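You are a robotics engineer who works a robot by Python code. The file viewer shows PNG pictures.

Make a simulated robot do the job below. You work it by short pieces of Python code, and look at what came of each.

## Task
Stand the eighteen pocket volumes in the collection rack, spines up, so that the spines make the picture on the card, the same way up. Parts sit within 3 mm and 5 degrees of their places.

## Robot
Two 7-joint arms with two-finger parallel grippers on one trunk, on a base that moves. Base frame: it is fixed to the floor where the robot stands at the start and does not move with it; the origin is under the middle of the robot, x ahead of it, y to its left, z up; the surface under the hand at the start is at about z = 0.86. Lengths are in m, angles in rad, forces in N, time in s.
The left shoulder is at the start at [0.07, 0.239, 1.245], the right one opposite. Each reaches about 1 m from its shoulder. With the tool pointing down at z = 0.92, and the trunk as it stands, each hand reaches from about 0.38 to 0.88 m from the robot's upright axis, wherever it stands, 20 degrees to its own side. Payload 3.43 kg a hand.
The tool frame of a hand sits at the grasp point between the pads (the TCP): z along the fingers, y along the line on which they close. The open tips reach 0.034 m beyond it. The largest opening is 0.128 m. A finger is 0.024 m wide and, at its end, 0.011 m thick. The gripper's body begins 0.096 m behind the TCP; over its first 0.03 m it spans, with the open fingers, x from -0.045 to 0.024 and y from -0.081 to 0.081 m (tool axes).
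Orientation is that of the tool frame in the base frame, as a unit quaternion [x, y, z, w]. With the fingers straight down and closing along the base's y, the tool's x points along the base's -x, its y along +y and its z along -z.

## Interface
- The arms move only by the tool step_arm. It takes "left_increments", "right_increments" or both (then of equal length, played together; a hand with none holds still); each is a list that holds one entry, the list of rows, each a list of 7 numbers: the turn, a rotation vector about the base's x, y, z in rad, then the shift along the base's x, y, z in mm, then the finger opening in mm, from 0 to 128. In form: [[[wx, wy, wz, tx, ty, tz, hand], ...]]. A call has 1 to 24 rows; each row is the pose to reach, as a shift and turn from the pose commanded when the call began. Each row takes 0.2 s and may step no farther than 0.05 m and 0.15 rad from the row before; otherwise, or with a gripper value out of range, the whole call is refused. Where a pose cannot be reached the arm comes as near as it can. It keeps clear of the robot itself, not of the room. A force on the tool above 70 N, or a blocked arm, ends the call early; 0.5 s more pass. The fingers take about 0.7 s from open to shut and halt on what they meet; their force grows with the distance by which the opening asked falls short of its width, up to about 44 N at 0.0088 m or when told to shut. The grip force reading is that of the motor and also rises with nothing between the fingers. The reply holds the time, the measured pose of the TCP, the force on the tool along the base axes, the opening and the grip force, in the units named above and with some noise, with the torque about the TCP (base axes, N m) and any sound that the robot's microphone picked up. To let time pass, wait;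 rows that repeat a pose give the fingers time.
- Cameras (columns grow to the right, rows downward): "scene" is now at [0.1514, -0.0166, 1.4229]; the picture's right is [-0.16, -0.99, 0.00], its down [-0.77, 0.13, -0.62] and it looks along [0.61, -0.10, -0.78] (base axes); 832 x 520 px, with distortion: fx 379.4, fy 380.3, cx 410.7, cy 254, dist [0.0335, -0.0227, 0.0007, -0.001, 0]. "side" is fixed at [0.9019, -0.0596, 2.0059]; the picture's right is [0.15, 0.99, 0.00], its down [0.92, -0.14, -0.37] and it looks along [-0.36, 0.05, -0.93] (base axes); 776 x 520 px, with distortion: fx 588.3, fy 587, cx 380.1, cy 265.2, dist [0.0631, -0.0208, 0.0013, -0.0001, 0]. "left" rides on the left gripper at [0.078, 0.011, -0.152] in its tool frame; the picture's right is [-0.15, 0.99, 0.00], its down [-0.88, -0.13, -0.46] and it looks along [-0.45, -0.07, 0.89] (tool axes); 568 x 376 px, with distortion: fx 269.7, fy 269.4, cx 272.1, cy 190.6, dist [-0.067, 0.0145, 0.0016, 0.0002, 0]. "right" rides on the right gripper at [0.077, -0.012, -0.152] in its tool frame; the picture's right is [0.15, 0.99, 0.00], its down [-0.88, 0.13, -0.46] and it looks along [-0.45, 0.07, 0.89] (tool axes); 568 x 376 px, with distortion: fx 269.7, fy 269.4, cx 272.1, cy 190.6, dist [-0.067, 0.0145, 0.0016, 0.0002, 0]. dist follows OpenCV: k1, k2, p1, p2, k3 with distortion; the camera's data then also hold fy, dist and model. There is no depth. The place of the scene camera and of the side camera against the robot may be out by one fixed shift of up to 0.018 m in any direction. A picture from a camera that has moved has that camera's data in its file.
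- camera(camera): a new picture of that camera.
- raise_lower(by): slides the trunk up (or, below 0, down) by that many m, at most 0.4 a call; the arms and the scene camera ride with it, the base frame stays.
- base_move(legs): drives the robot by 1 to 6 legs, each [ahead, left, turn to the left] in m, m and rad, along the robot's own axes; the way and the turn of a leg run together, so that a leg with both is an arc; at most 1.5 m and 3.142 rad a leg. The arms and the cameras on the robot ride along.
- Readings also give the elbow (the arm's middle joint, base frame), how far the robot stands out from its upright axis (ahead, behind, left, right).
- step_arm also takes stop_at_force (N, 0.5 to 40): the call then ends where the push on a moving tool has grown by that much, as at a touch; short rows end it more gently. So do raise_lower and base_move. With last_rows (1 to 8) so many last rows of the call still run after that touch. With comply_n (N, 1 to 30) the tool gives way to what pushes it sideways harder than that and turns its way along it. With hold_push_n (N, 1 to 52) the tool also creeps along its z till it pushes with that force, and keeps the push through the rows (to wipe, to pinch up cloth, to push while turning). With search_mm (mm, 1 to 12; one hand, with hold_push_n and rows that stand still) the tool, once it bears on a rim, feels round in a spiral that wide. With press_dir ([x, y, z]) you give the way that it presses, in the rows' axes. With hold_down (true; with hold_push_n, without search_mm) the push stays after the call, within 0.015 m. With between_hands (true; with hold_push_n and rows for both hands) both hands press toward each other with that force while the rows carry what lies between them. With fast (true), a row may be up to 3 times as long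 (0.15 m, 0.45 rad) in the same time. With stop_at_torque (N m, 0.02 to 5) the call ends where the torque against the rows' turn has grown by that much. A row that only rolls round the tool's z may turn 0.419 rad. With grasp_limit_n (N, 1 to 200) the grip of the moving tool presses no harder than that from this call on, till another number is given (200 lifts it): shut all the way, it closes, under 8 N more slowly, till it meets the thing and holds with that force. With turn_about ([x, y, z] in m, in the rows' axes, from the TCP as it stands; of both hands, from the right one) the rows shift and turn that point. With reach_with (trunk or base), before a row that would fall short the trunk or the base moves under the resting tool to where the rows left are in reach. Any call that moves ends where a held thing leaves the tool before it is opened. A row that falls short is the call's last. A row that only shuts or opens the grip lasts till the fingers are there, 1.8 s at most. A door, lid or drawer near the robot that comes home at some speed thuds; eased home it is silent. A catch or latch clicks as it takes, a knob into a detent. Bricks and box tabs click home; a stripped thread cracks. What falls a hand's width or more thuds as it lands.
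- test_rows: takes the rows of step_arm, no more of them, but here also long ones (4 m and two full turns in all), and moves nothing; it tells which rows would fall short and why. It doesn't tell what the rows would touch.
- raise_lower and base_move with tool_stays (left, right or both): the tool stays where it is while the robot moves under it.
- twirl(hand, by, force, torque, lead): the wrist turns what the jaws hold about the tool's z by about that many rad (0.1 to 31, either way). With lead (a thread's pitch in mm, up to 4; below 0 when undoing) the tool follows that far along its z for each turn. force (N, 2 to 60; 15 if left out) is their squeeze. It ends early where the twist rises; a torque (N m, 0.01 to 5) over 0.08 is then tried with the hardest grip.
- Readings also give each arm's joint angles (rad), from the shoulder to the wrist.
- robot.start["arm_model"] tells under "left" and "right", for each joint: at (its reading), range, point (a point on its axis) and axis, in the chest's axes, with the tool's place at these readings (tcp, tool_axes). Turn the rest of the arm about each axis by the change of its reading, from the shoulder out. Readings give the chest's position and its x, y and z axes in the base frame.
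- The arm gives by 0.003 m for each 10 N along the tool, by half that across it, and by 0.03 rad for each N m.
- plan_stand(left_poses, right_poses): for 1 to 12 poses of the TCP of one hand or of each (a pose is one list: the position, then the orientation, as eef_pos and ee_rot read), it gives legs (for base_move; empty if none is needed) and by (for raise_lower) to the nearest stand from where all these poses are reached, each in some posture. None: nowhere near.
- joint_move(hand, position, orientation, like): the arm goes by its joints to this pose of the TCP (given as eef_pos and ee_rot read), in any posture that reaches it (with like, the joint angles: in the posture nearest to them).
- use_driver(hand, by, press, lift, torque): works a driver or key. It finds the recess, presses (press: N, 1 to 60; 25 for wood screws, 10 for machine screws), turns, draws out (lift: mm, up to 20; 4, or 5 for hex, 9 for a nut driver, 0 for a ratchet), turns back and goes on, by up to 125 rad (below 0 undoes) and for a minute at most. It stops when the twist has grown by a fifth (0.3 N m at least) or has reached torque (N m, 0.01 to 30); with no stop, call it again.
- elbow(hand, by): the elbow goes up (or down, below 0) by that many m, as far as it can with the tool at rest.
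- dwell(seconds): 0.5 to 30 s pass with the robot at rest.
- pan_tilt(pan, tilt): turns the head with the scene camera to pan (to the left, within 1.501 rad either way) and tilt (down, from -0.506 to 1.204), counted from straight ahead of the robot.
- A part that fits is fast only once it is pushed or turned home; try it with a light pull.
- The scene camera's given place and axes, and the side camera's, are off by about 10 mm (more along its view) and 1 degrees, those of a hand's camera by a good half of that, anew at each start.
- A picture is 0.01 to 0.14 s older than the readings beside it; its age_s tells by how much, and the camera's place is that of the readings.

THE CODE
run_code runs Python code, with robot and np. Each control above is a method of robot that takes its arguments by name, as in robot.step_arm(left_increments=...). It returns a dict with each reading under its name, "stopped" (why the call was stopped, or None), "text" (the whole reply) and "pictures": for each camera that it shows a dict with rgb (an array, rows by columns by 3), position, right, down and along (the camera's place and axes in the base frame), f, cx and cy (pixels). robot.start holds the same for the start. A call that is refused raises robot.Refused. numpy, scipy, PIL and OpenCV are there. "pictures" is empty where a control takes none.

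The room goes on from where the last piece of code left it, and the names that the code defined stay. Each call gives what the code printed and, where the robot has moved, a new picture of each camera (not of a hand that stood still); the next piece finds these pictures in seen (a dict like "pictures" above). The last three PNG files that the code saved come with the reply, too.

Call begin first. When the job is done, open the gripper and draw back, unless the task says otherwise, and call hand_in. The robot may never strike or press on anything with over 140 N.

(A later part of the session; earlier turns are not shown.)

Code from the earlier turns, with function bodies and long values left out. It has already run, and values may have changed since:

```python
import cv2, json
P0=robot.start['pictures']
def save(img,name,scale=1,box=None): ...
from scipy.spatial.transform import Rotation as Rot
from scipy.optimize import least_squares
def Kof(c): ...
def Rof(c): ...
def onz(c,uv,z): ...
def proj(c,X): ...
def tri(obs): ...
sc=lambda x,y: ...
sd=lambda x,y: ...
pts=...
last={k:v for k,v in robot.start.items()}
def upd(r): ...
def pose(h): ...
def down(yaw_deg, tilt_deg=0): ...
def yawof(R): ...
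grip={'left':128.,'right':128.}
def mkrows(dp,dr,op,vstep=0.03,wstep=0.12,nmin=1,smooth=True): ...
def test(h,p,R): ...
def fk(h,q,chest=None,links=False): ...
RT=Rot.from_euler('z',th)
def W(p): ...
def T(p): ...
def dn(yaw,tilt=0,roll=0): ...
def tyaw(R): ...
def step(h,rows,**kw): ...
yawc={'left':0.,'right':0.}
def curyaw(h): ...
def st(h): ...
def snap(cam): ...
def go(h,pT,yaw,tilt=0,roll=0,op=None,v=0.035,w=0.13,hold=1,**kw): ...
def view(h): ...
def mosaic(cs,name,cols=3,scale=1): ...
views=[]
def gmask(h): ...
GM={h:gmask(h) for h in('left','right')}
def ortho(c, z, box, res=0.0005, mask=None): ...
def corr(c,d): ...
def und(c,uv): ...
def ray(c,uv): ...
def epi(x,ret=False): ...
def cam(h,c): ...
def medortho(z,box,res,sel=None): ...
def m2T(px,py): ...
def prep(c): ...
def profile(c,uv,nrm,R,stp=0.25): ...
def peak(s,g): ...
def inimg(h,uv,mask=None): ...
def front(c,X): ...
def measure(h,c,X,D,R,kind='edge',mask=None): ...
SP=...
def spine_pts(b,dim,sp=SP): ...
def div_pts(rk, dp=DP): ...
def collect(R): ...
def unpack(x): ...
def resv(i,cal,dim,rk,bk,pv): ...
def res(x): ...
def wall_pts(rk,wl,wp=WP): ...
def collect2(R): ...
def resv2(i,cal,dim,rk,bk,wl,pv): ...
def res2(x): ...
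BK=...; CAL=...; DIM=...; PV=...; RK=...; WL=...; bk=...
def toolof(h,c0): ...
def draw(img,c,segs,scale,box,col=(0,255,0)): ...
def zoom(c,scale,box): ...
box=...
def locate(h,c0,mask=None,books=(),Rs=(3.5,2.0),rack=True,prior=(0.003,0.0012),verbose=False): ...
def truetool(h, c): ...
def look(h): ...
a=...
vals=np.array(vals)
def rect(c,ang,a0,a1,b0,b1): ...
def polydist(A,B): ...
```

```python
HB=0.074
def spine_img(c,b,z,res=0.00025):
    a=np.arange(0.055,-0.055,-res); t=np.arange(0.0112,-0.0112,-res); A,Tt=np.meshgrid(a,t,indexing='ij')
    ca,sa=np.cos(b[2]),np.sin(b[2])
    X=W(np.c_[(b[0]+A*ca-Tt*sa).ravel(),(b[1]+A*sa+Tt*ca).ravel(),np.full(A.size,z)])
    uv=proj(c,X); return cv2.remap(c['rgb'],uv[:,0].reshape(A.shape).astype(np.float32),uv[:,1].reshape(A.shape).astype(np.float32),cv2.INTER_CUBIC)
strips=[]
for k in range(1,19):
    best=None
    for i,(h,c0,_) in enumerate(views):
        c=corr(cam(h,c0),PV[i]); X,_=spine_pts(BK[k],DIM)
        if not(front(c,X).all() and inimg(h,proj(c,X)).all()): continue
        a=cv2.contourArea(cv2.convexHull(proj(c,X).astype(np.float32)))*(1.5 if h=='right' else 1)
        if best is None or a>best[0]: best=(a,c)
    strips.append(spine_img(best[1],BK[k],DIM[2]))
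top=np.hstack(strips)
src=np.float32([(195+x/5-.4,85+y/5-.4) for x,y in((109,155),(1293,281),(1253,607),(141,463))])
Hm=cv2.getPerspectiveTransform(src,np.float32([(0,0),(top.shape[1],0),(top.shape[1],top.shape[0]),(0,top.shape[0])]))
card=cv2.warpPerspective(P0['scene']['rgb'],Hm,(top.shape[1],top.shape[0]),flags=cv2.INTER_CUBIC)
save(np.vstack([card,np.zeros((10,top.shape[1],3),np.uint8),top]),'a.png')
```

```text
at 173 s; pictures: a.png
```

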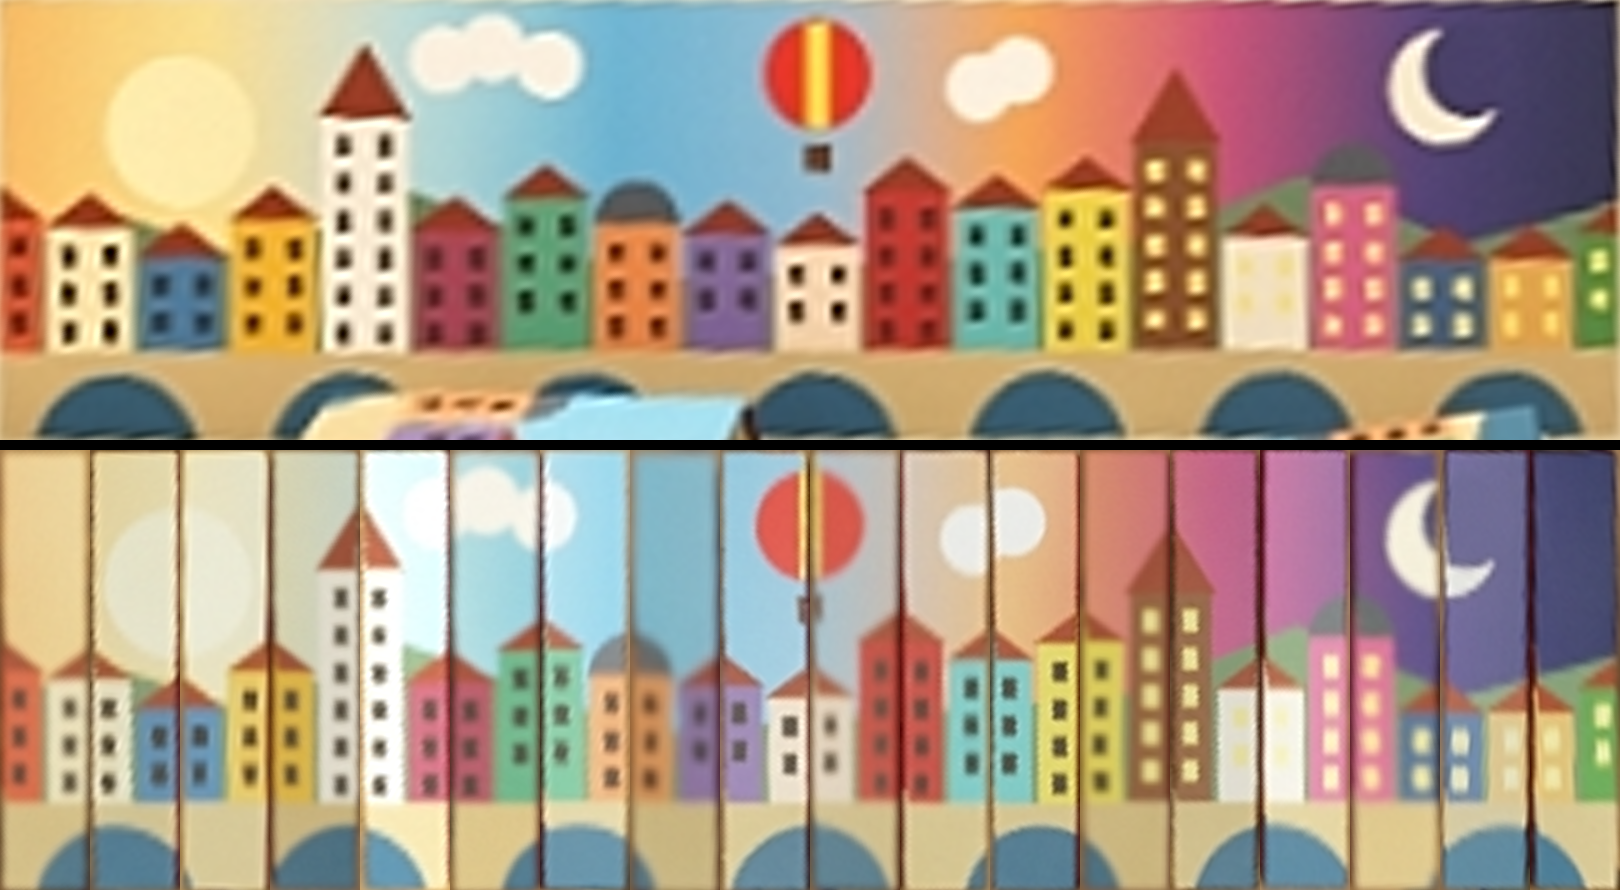

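```python
est={h:pose(h) for h in('left','right')}
def resync(h):
    c0=snap(h); p2,R2=toolof(h,c0); p,R=pose(h)
    est[h]=((p+p2)/2,Rot.concatenate([R,R2]).mean())
def curyaw(h):
    y=tyaw(est[h][1]); y=y+360*np.round((yawc[h]-y)/360); yawc[h]=y; return y
def go(h,pT,yaw,Rx=None,op=None,v=0.035,w=0.13,hold=1,**kw):
    "straight move in table frame, unwrapped yaw; Rx: extra rotation in tool frame"
    if op is not None: grip[h]=float(op)
    p1=W(pT); p0,Rc=est[h]; y0=curyaw(h)
    e0=(dn(y0).inv()*Rc).as_rotvec(); e1=np.zeros(3) if Rx is None else np.array(Rx)
    ang=np.hypot(np.radians(yaw-y0),np.linalg.norm(e1-e0))
    n=max(1,int(np.ceil(np.linalg.norm(p1-p0)/v)),int(np.ceil(ang/w)))
    ss=[(i+1)/n for i in range(n)]
    if n>=4: ss=[(i+0.5)/n for i in range(n)]+[1.0]
    ss+=[1.0]*hold
    path=[(p0+(p1-p0)*s,dn(y0+(yaw-y0)*s)*Rot.from_rotvec(e0+(e1-e0)*s),y0+(yaw-y0)*s) for s in ss]
    nch=int(np.ceil(len(path)/24)); per=int(np.ceil(len(path)/nch))
    for i in range(0,len(path),per):
        ch=path[i:i+per]; pb,Rb=est[h]
        r=step(h,[[*(R*Rb.inv()).as_rotvec(),*((p-pb)*1000),grip[h]] for p,R,_ in ch],**kw)
        if r['stopped']:
            resync(h); curyaw(h); return r
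        est[h]=ch[-1][:2]; yawc[h]=ch[-1][2]
    pe,Re=pose(h)
    err=np.linalg.norm(pe-p1); er=np.degrees((Re*est[h][1].inv()).magnitude())
    if err>0.005 or er>1.5:
        print('OFF',h,T(pe),round(err,4),round(er,2),last[h+'_joint angles']); resync(h); r['off']=True
    return r
def goR(h,p,R,**kw):
    y=tyaw(R); y+=360*np.round((yawc[h]-y)/360)
    return go(h,T(p),y,(dn(y).inv()*R).as_rotvec(),**kw)
def ok_(r): assert not r['stopped'] and not r.get('off'), r['text']
def fingers(h,op,n=3,**kw):
    grip[h]=float(op); return step(h,[[0,0,0,0,0,0,op]]*n,**kw)
# world state: boxes (centre of the top face, rotation with columns along, across, up) in the base frame
def boxof(b,z): return (W([b[0],b[1],z]),RT*Rot.from_euler('z',b[2]))
STAND={k:boxof(BK[k],DIM[2]) for k in BK}; PLACED={}
def occluded(c,X,boxes,infl=0.0015):
    o=np.array(c['position']); occ=np.zeros(len(X),bool)
    for p,R in boxes:
        a=R.inv().apply(o-p); d=R.inv().apply(X-p)-a
        lo=np.array([-.055,-.0105,-HB])-infl; hi=np.array([.055,.0105,0])+infl
        t1=(lo-a)/d; t2=(hi-a)/d
        tn=np.minimum(t1,t2).max(1); tf=np.maximum(t1,t2).min(1)
        occ|=(tn<tf)&(tn<0.985)&(tf>0)
    return occ
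def top_pts(box,sp=SP):
    p,R=box
    X=p+R.apply(np.c_[sp[:,0]*DIM[0],sp[:,1]*DIM[1],0*sp[:,0]])
    D=R.apply(np.where(sp[:,2:3]==0,[[1.,0,0]],[[0,1.,0]])); return X,D
def gmask_op(h,c,op):
    m=GM[h].copy()
    if op<0.126:
        p,R=truetool(h,c)
        for sg in(-1,1):
            X=[p+R.apply([x,sg*(op/2+t),z]) for x in(-.013,.013) for t in(-.001,.014) for z in(.035,-.06)]
            cv2.fillConvexPoly(m,cv2.convexHull(proj(c,X).astype(np.int32)),0)
    return m
def locate(h,c0,held=None,Rs=(3.5,2.0),skip=(),use_stand=True,use_placed=True,prior=(0.003,0.0012),verbose=False):
    prep(c0); cb=cam(h,c0); d=np.zeros(6); mask=gmask_op(h,cb,last[h+'_opening'])
    for R in Rs:
        c=corr(cb,d); Xs=[];U=[];N=[]; cnt=[]
        others={('s',k):b for k,b in STAND.items()}; others.update({('p',k):b for k,b in PLACED.items()})
        hb=[]
        if held is not None:
            p,Rt=truetool(h,c); hb=[(p+Rt.apply(held[0]),Rt*held[1])]
        sets=[(*div_pts(RK),'ridge',None,R),(*wall_pts(RK,WL),'edge',None,R)]
        sets+=[(*top_pts(b),'edge',key,R if key[0]=='s' else min(R,1.5)) for key,b in others.items() if key[1] not in skip and (use_stand if key[0]=='s' else use_placed)]
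        for X,D,kind,key,RR in sets:
            q=X-c['position']; vis=(-q[:,2]/np.linalg.norm(q,axis=1)>0.7)&front(c,X)
            if vis.sum()<5: continue
            uv,n,ok=measure(h,c,X,D,RR,kind,mask); ok&=vis
            if ok.sum()==0: continue
            ok&=~occluded(c,X,[b for kk,b in others.items() if kk!=key],0.002 if kind=='ridge' else 0.0005)
            if hb: ok&=~occluded(c,X,hb,0.003)
            Xs.append(X[ok]);U.append(uv[ok]);N.append(n[ok]); cnt.append((key or kind,int(ok.sum())))
        Xs,U,N=map(np.vstack,(Xs,U,N))
        f=lambda d:np.r_[((proj(corr(cb,d),Xs)-U)*N).sum(1),0.5*d/np.repeat(prior,3)]
        s=least_squares(f,d,loss='cauchy',f_scale=0.6,x_scale=0.001); d=s.x
    if verbose: print('  locate',[x for x in cnt if x[1]],round(np.median(np.abs(s.fun[:-6])),2),np.round(d*1000,1))
    return corr(cb,d),d
def fit_top(h,c,box,Rs=(3.0,2.0),occ=()):
    "planar refit of a spine with a known camera"
    p,R=box; x=np.zeros(3); mask=gmask_op(h,c,last[h+'_opening'])
    mk=lambda x:(p+[x[0],x[1],0],Rot.from_euler('z',x[2])*R)
    for RR in Rs:
        X,D=top_pts(mk(x)); uv,n,ok=measure(h,c,X,D,RR,'edge',mask)
        if ok.sum()<10: return None,0,9
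        s=least_squares(lambda x:np.r_[((proj(c,top_pts(mk(x))[0])-uv)*n).sum(1)[ok],0.2*x/[.003,.003,.05]],x,loss='cauchy',f_scale=0.6,x_scale=0.001); x=s.x
    return mk(x),int(ok.sum()),float(np.median(np.abs(s.fun[:-3])))
def boxsegs(box):
    p,R=box; q=lambda a,b,z:p+R.apply([a*DIM[0]/2,b*DIM[1]/2,-z*HB]); S=[]
    for z in(0,1):
        S+=[(q(-1,b,z),q(1,b,z)) for b in(-1,1)]+[(q(a,-1,z),q(a,1,z)) for a in(-1,1)]
    return S+[(q(a,b,0),q(a,b,1)) for a in(-1,1) for b in(-1,1)]
ZG=0.948; ZC=1.065
def byaw(box): 
    e=RT.inv().apply(box[1].apply([1,0,0])); return np.degrees(np.arctan2(e[1],e[0]))
def grasp_pose(k,pyaw,off):
    # off: finger offset along the book's 'across' axis (+ = toward the left once in the rack)
    box=STAND[k]; p=T(box[0]+box[1].apply([0,off,0])); y=pyaw+byaw(box)
    return p,y
def approach(h,k,pyaw,off,yaw_hint):
    p,y=grasp_pose(k,pyaw,off); y+=360*np.round((yaw_hint-y)/360)
    ok_(go(h,[p[0],p[1],ZC],y,op=128,hold=0))
    ok_(go(h,[p[0],p[1],0.985],y,v=0.025,hold=2))
    c0=snap(h); c,d=locate(h,c0,verbose=True); tp=truetool(h,c)
    b,n,e=fit_top(h,c,STAND[k]); assert n>=16 and e<0.6,(n,e)
    print('  book',k,'shift',np.round(RT.inv().apply(b[0]-STAND[k][0])*1000,1),round(byaw(b)-byaw(STAND[k]),2),n,round(e,2),'tool err',np.round(RT.inv().apply(tp[0]-est[h][0])*1000,1),'q',last[h+'_joint angles'])
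    assert np.linalg.norm(b[0]-STAND[k][0])<0.003
    STAND[k]=b; est[h]=tp
    p,y2=grasp_pose(k,pyaw,off); y=y2+360*np.round((y-y2)/360)
    ok_(go(h,[p[0],p[1],0.975],y,hold=0))
    ok_(go(h,[p[0],p[1],ZG],y,v=0.005,stop_at_force=4))
    c0=snap(h); c,d=locate(h,c0); tp=truetool(h,c); b,n,e=fit_top(h,c,STAND[k])
    rel=tp[1].inv().apply(b[0]-tp[0]); print('  at depth: book in tool',np.round(rel*1000,1),'rot',np.round(np.degrees((tp[1].inv()*dn(y)).as_rotvec()),2),n,round(e,2))
    est[h]=tp; STAND[k]=b
    return c,p,y
c,p,y=approach('right',11,90,0,144); st('right')
box=(100,40,460,260); save(draw(zoom(c,4,box),c,boxsegs(STAND[11]),4,box),'a.png')
```

```text
locate [(('s', 3), 32), (('s', 11), 5), (('s', 12), 15), (('s', 15), 1), (('s', 18), 16)] 0.18 [0.3 2.8 1.6 0.4 0.2 0.8]
Traceback (most recent call last):
  File "code22", line 121, in <module>
    c,p,y=approach('right',11,90,0,144); st('right')
          ~~~~~~~~^^^^^^^^^^^^^^^^^^^^^
  File "code22", line 110, in approach
    b,n,e=fit_top(h,c,STAND[k]); assert n>=16 and e<0.6,(n,e)
                                        ^^^^^^^^^^^^^^^
AssertionError: (0, 9)
at 178 s; pictures: scene, right, side
```

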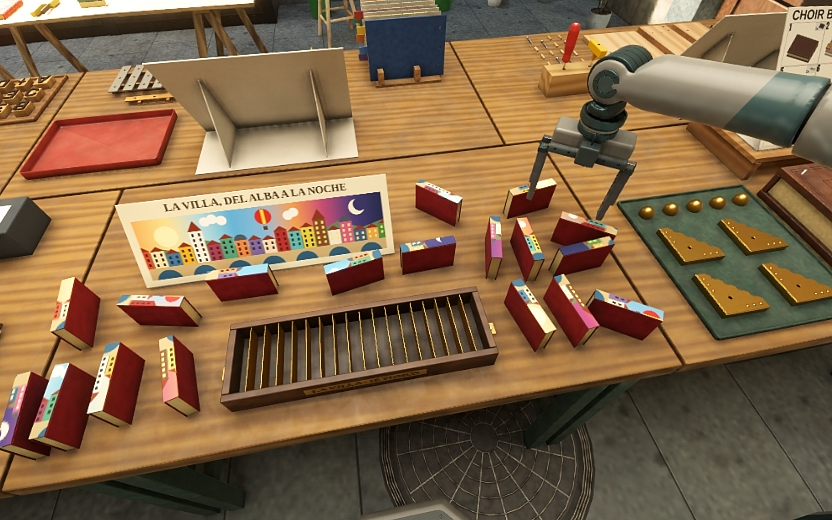

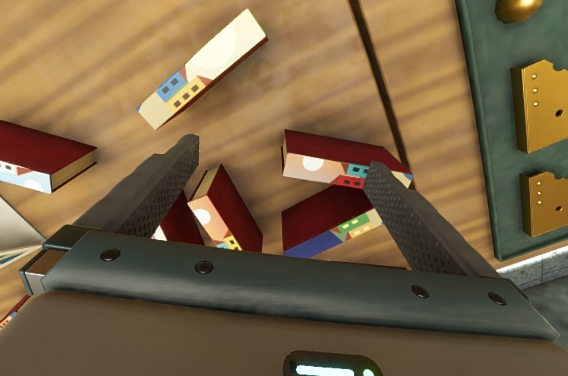

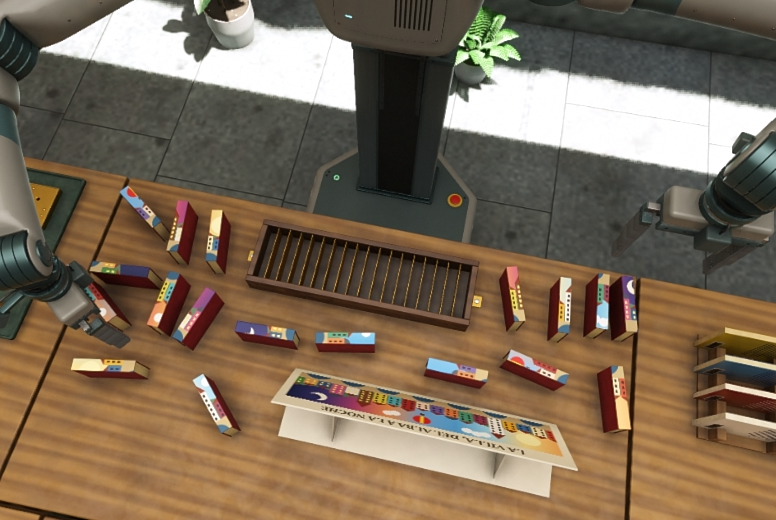

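```python
st('right'); print(last['text']); print(T(est['right'][0]))
c0=snap('right'); c=cam('right',c0); print(T(c['position']))
box=(0,0,568,300); im=zoom(c,3,box)
for k in STAND: draw(im,c,boxsegs(STAND[k]),3,box)
save(im,'a.png')
save(np.hstack([zoom(P0['side'],6,(60,240,200,400)),zoom(seen['side'],6,(60,240,200,400))]),'b.png')
save(seen['scene']['rgb'],'c.png',6,(470,110,690,300))
```

```text
right T [ 0.6608 -0.4184  0.9848] yaw 144.25 zaxis [-0.0015  0.0042 -1.    ] q [1.36, 0.902, -1.566, 1.424, 1.464, -1.389, -1.993] F [-0.1, 0.0, -0.9] op 0.1278 0.0
time: 178.2
left_eef_pos: [0.6318, 0.4339, 1.16]
left_ee_rot: [0.178, 0.984, -0.003, 0.0]
left_ft_force: [-0.4, 0.5, -0.6]
left_mean force: [0.02, -0.02, 0.14]
left_ft_torque: [-0.03, 0.01, -0.03]
left_opening: 0.1278
left_grip_force: 0.0
left_joint angles: [1.691, 1.531, -1.543, 2.122, 1.656, -1.688, 0.599]
left_elbow: [0.4073, 0.6902, 1.3539]
right_eef_pos: [0.5358, -0.5123, 0.9848]
right_ee_rot: [0.883, -0.469, -0.001, -0.002]
right_ft_force: [-0.1, 0.0, -0.9]
right_mean force: [0.08, 0.3, -0.64]
right_ft_torque: [-0.01, -0.03, 0.04]
right_opening: 0.1278
right_grip_force: 0.0
right_joint angles: [1.36, 0.902, -1.566, 1.424, 1.464, -1.389, -1.993]
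right_elbow: [0.2009, -0.5375, 1.2858]
right joints allow a turn about the tool's z of: [5.061, -0.873]
trunk travel left (down, up): [-0.828, 0.112]
robot x, y, heading: [0.0638, 0.1111, -0.358]
stands out: [0.753, 0.299, 0.739, 0.626]
chest position: [0.0663, 0.108, 1.3467]
chest axes: [[0.9365, -0.3507, -0.0033], [0.3507, 0.9365, -0.0004], [0.0032, -0.0008, 1.0]]
head pan, tilt: [-0.164, 0.895]
[ 0.6589 -0.4164  0.985 ]
[ 0.7322 -0.4446  1.1417]
at 178 s; pictures: a.png, b.png, c.png
```

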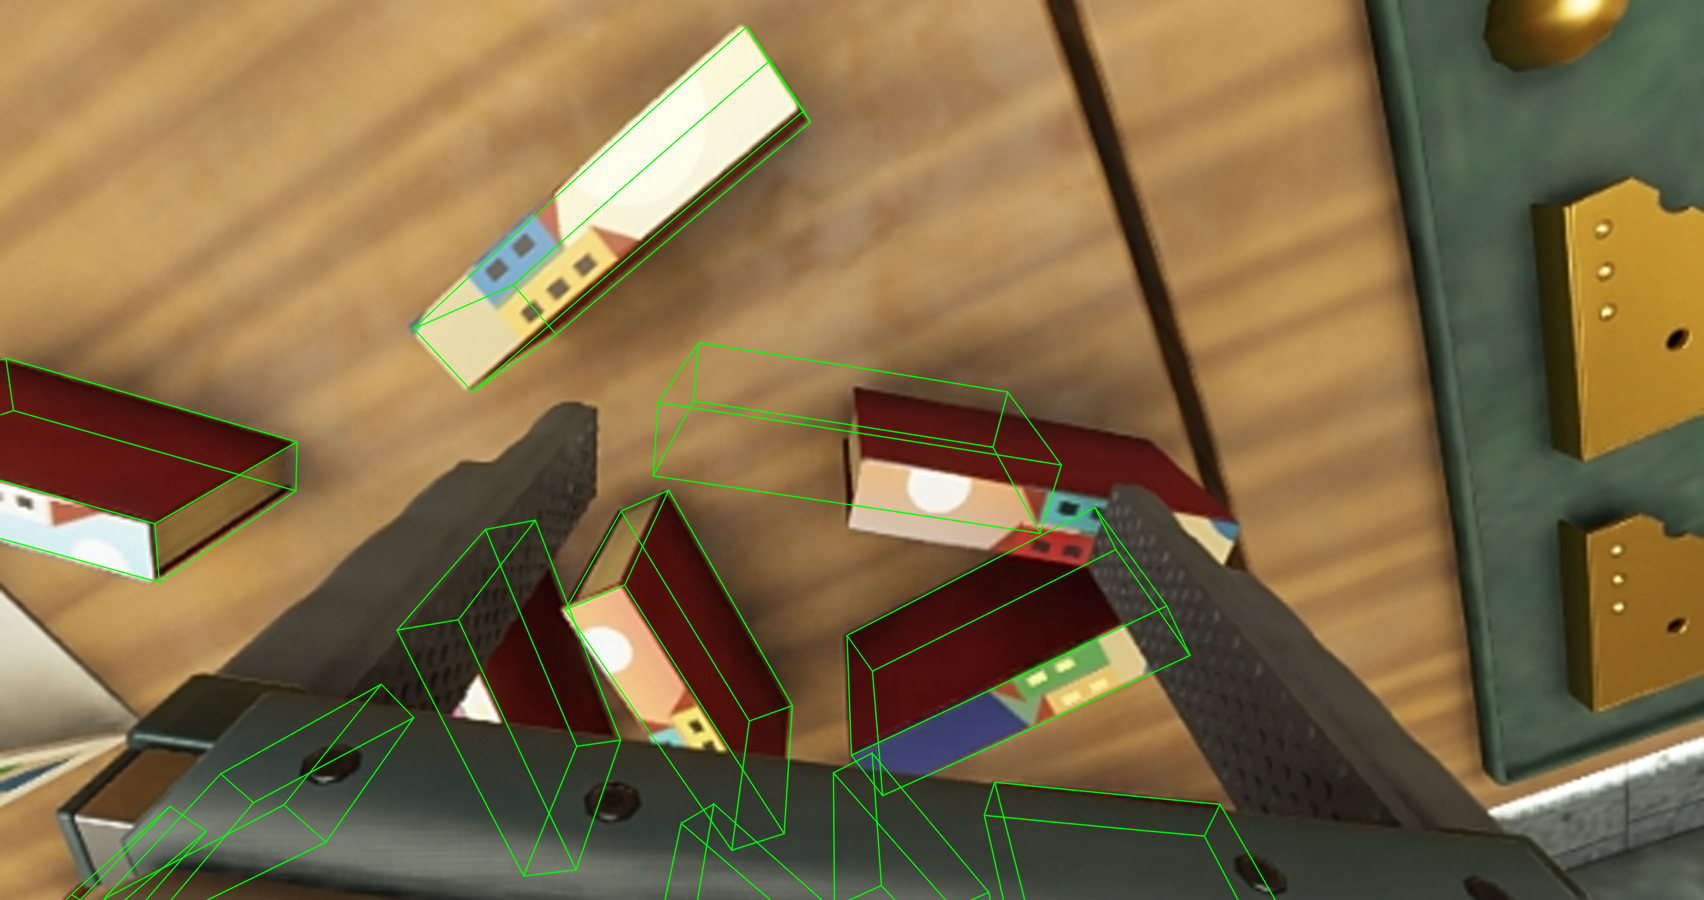

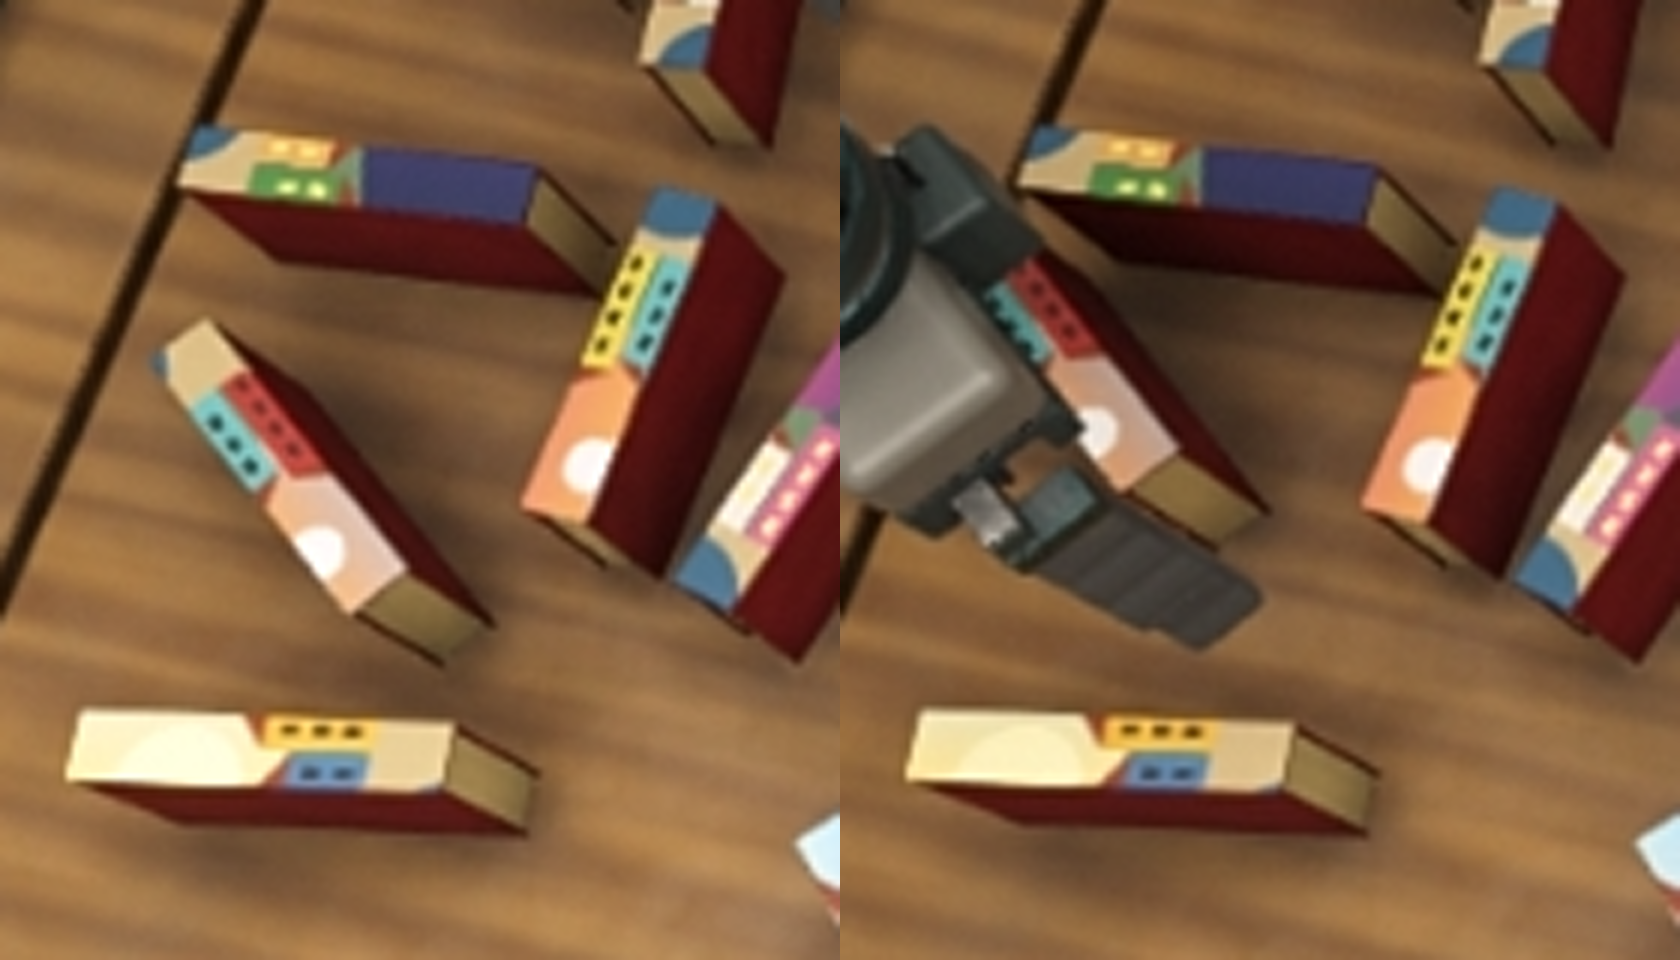

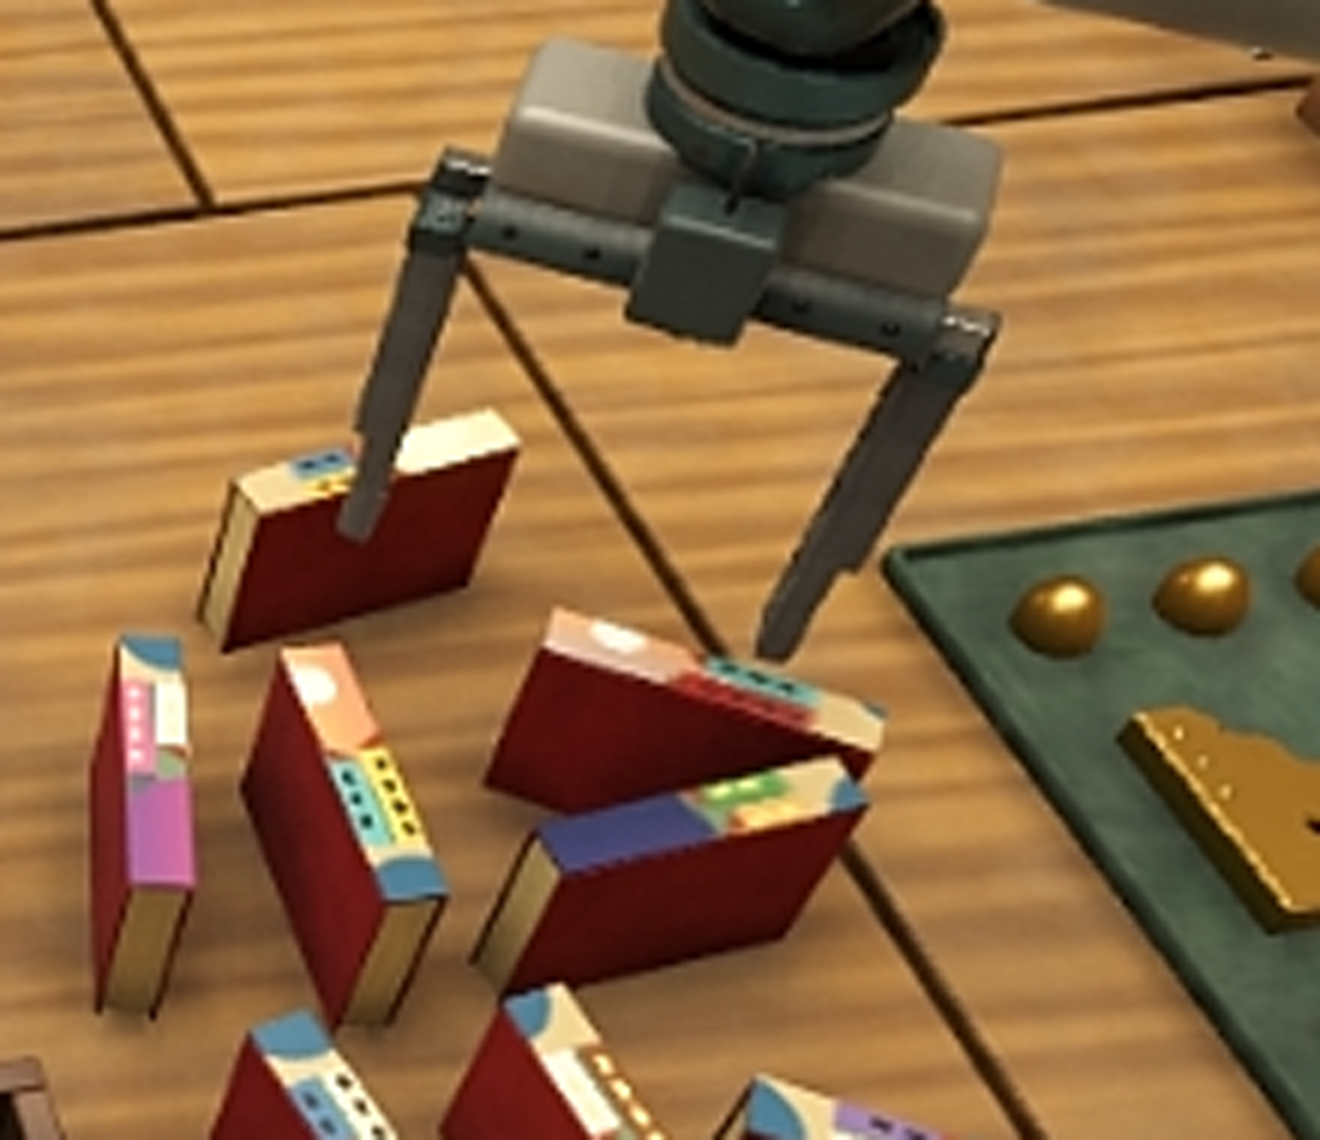

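```python
h='right'
e=STAND[11][1].apply([1,0,0]); guess=(STAND[11][0]-0.053*e,STAND[11][1])
c0=snap(h); c,d=locate(h,c0,skip=(11,),verbose=True); est[h]=truetool(h,c)
print(T(onz(c,[(862/3,459/3),(849/3,527/3),(1240/3,522/3)],0.934)))
b,n,er=fit_top(h,c,guess,Rs=(5,3,2)); print(T(b[0]),byaw(b),n,er); STAND[11]=b
p=T(b[0]); y=90+byaw(b)
ok_(go(h,[0.659,-0.416,1.03],144)); ok_(go(h,[p[0],p[1],1.03],y,hold=2))
c0=snap(h); c,d=locate(h,c0,skip=(11,),verbose=True); est[h]=truetool(h,c)
for k in (11,18,3,12):
    b,n,er=fit_top(h,c,STAND[k],Rs=(4,2))
    if b is not None: print(k,T(b[0]),round(byaw(b),2),n,round(er,2),np.round((b[0]-STAND[k][0])*1000,1))
    if k==11: STAND[11]=b
def clearance(k,off=0,op=0.128,th_=0.014):
    c_=T(STAND[k][0])[:2]; a=np.radians(byaw(STAND[k])); out=[]
    for sg in(-1,1):
        F=rect(c_,a,sg*op/2,sg*(op/2+th_),off-0.012,off+0.012)
        out.append(min([(round(polydist(F,rect(T(o[0])[:2],np.radians(byaw(o)),-.055,.055,-.0105,.0105))*1000,1),j) for j,o in STAND.items() if j!=k] or [(99,0)]))
    return out
print(clearance(11),clearance(18))
box=(0,0,568,300); im=zoom(c,3,box)
for k in STAND: draw(im,c,boxsegs(STAND[k]),3,box)
save(im,'a.png')
```

```text
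locate [(('s', 3), 32), (('s', 12), 15), (('s', 15), 1), (('s', 18), 16)] 0.17 [-0.2  2.8  1.7  0.3  0.   0.9]
[[ 0.6597 -0.42    0.934 ]
 [ 0.6431 -0.408   0.934 ]
 [ 0.5949 -0.5081  0.934 ]]
[ 0.6277 -0.4619  0.9342] 54.01729505356964 12 0.5394435952709028
  locate [(('s', 3), 32), (('s', 12), 11), (('s', 15), 5), (('s', 18), 32)] 0.17 [ 1.1  1.9  1.5 -0.5 -0.2 -1.7]
11 [ 0.6266 -0.4637  0.9342] 54.25 15 0.28 [-1.7 -1.3  0. ]
18 [ 0.5638 -0.427   0.9342] 95.08 32 0.13 [0.1 0.1 0. ]
3 [ 0.7439 -0.3878  0.9342] -80.56 31 0.13 [-0. -0.  0.]
12 [ 0.6028 -0.3271  0.9342] -2.78 11 0.19 [-0.  -0.1  0. ]
[(np.float64(27.6), 18), (np.float64(53.7), 12)] [(np.float64(3.7), 11), (np.float64(12.5), 12)]
at 181 s; pictures: scene, right, side, a.png
```

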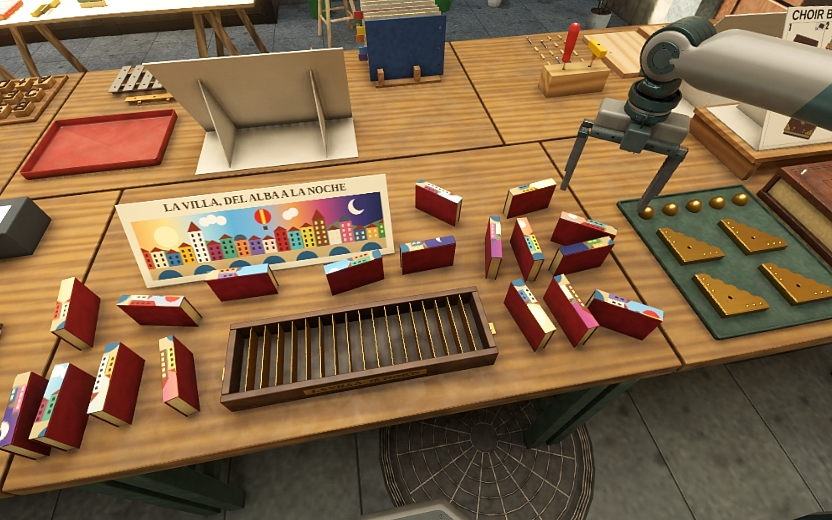

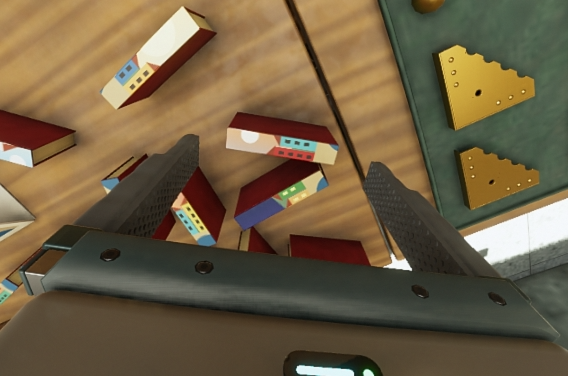

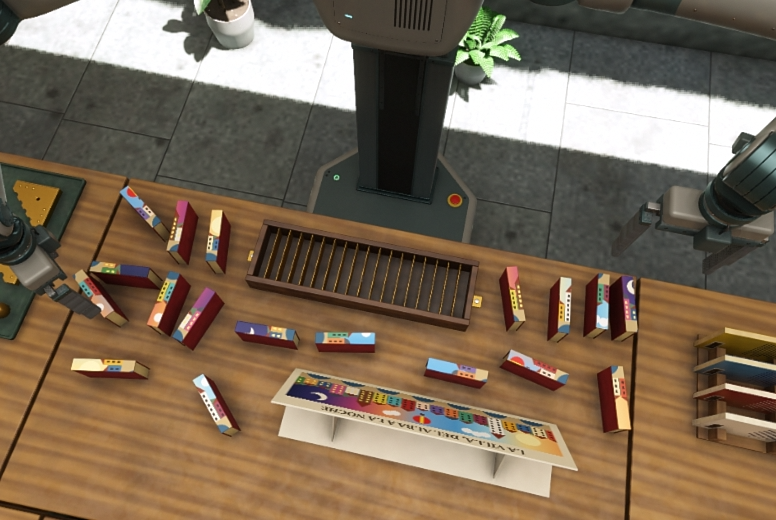

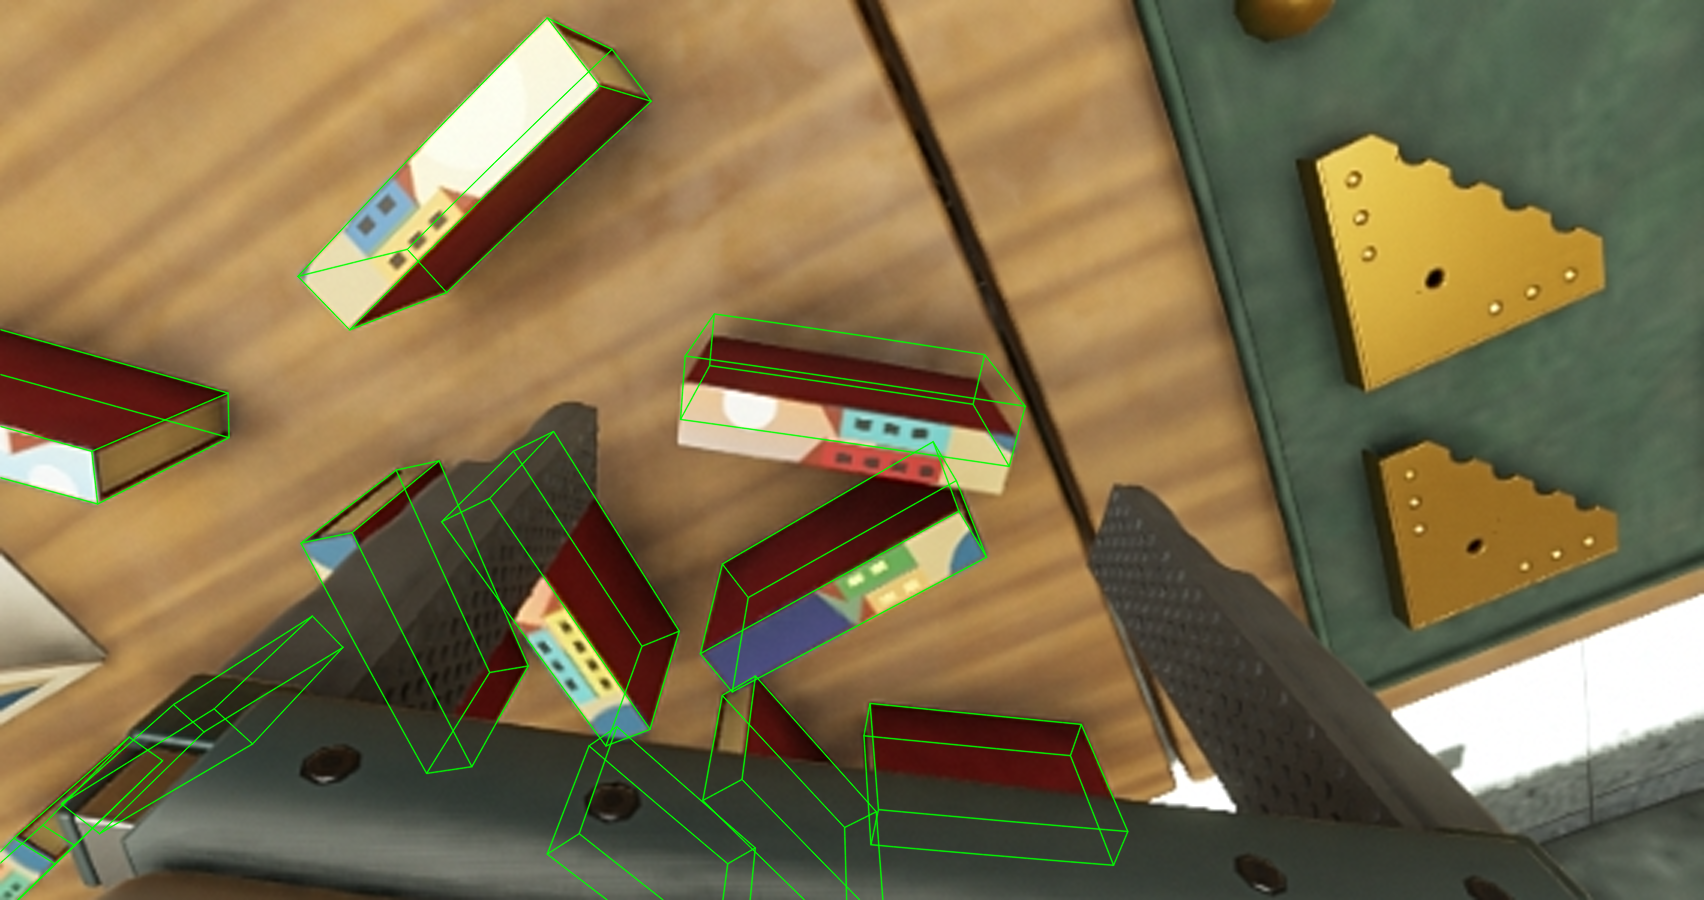

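```python
TPL={k:cv2.GaussianBlur(cv2.resize(strips[k-1],None,fx=0.5,fy=0.5,interpolation=cv2.INTER_AREA),(0,0),1.0) for k in range(1,19)}
def patch(c,box,ma,mb,res=0.0005,mask=None):
    p,R=box; a=np.arange(0.055+ma,-0.055-ma,-res); t=np.arange(0.0112+mb,-0.0112-mb,-res); A,B=np.meshgrid(a,t,indexing='ij')
    X=p+R.apply(np.c_[A.ravel(),B.ravel(),np.zeros(A.size)]); uv=proj(c,X)
    return cv2.remap(c['rgb'],uv[:,0].reshape(A.shape).astype(np.float32),uv[:,1].reshape(A.shape).astype(np.float32),cv2.INTER_CUBIC)
def match_book(c,k,box,m=0.015,angs=(-4,-2,0,2,4)):
    best=(-1,None); tp=TPL[k][2:-2,3:-3]
    for a in angs:
        bx=(box[0],box[1]*Rot.from_euler('z',a,degrees=True)); im=patch(c,bx,m,m)
        r=cv2.matchTemplate(im,tp,cv2.TM_CCOEFF_NORMED); i,j=np.unravel_index(r.argmax(),r.shape)
        if r[i,j]>best[0]: best=(float(r[i,j]),(bx[0]+bx[1].apply([m-(i-2)*0.0005,m-(j-3)*0.0005,0]),bx[1]))
    return best
def find_book(h,c,k,box,**kw):
    sc_,b=match_book(c,k,box,**kw); b2,n,e=fit_top(h,c,b,Rs=(2.5,2.0))
    return b2,sc_,n,e
for k in (11,18,3):
    b,s_,n,er=find_book(h,c,k,STAND[k]); print(k,T(b[0]),round(byaw(b),2),round(s_,2),n,round(er,2),np.round((b[0]-STAND[k][0])*1000,1))
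    if k==11: STAND[11]=b
print(clearance(11),clearance(18))
box=(150,60,400,260); im=zoom(c,4,box)
for k in STAND: draw(im,c,boxsegs(STAND[k]),4,box)
save(im,'a.png')
```

```text
11 [ 0.6191 -0.458   0.9342] 53.23 0.98 32 0.12 [-5.1  8.   0. ]
18 [ 0.5638 -0.427   0.9342] 95.05 0.99 32 0.12 [0.1 0.1 0. ]
3 [ 0.7438 -0.3878  0.9342] -80.56 0.98 32 0.14 [-0.  -0.1  0. ]
[(np.float64(20.3), 18), (np.float64(48.3), 12)] [(-1000, 11), (np.float64(12.5), 12)]
at 181 s; pictures: a.png
```

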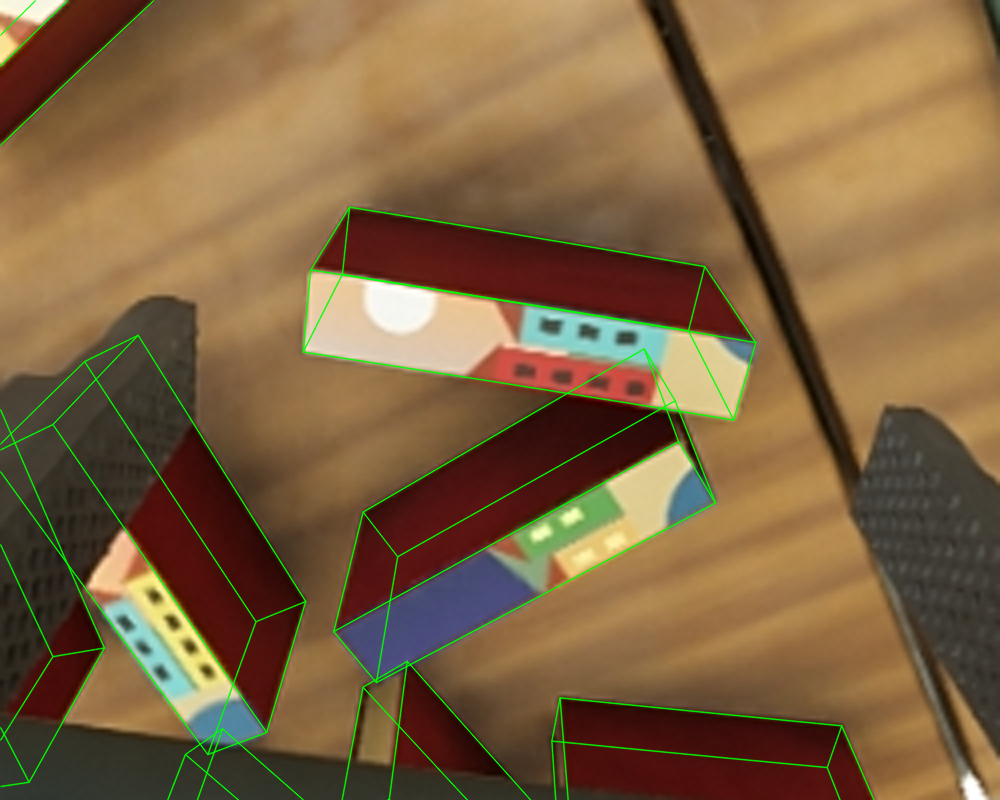

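```python
def approach(h,k,pyaw,off,yaw_hint,op=128,zfirst=ZC):
    p,y=grasp_pose(k,pyaw,off); y+=360*np.round((yaw_hint-y)/360)
    ok_(go(h,[p[0],p[1],zfirst],y,op=op,hold=1))
    ok_(go(h,[p[0],p[1],0.995],y,v=0.025,hold=2))
    c0=snap(h); c,d=locate(h,c0); tp=truetool(h,c)
    b,s_,n,e=find_book(h,c,k,STAND[k]); assert b is not None and s_>0.85 and n>=24 and e<0.5,(s_,n,e)
    print('  book',k,'shift',np.round(RT.inv().apply(b[0]-STAND[k][0])*1000,1),round(byaw(b)-byaw(STAND[k]),2),'match',round(s_,2),n,round(e,2),'tool err',np.round(RT.inv().apply(tp[0]-est[h][0])*1000,1),'q',last[h+'_joint angles'])
    assert np.linalg.norm(b[0]-STAND[k][0])<0.003
    STAND[k]=b; est[h]=tp
    cl=clearance(k,off,op/1000); assert min(cl)[0]>4,cl
    p,y2=grasp_pose(k,pyaw,off); y=y2+360*np.round((y-y2)/360)
    ok_(go(h,[p[0],p[1],0.978],y,hold=1))
    ok_(go(h,[p[0],p[1],ZG],y,v=0.005,stop_at_force=4))
    for it in range(3):
        c0=snap(h); c,d=locate(h,c0); tp=truetool(h,c); b,s_,n,e=find_book(h,c,k,STAND[k],m=0.006,angs=(0,))
        assert b is not None and s_>0.8 and n>=20 and e<0.5,(s_,n,e)
        est[h]=tp; STAND[k]=b
        p,y2=grasp_pose(k,pyaw,off); y=y2+360*np.round((y-y2)/360)
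        err=(W([p[0],p[1],ZG])-tp[0]); er=dn(y).inv().apply(err)*1000; rr=np.degrees((tp[1].inv()*dn(y)).as_rotvec())
        print('  at depth: err in tool',np.round(er,1),'rot',np.round(rr,2),round(s_,2),n,round(e,2))
        if abs(er[0])<0.6 and abs(er[1])<1.0 and abs(er[2])<1.5 and np.abs(rr).max()<0.6: break
        if it<2: ok_(go(h,[p[0],p[1],ZG],y,hold=1))
    return c,p,y
c,p,y=approach('right',11,90,0,144,zfirst=1.03); st('right')
box=(100,40,460,260); save(draw(zoom(c,4,box),c,boxsegs(STAND[11]),4,box),'a.png')
```

```text
book 11 shift [-0. -0.  0.] -0.03 match 0.97 32 0.12 tool err [-0.2  1.3 -0.4] q [1.347, 1.031, -1.55, 1.538, 1.463, -1.396, -1.984]
  at depth: err in tool [-0.7 -0.4  0.6] rot [-0.09 -0.27 -0.3 ] 0.96 25 0.15
  at depth: err in tool [ 0.5  0.7 -0.4] rot [ 0.04 -0.19  0.28] 0.97 26 0.1
right T [ 0.6186 -0.4588  0.949 ] yaw 143.54 zaxis [-0.0003 -0.002  -1.    ] q [1.271, 1.009, -1.557, 1.497, 1.422, -1.316, -2.002] F [-0.5, 0.1, 0.1] op 0.1278 0.2
at 187 s; pictures: scene, right, side, a.png
```

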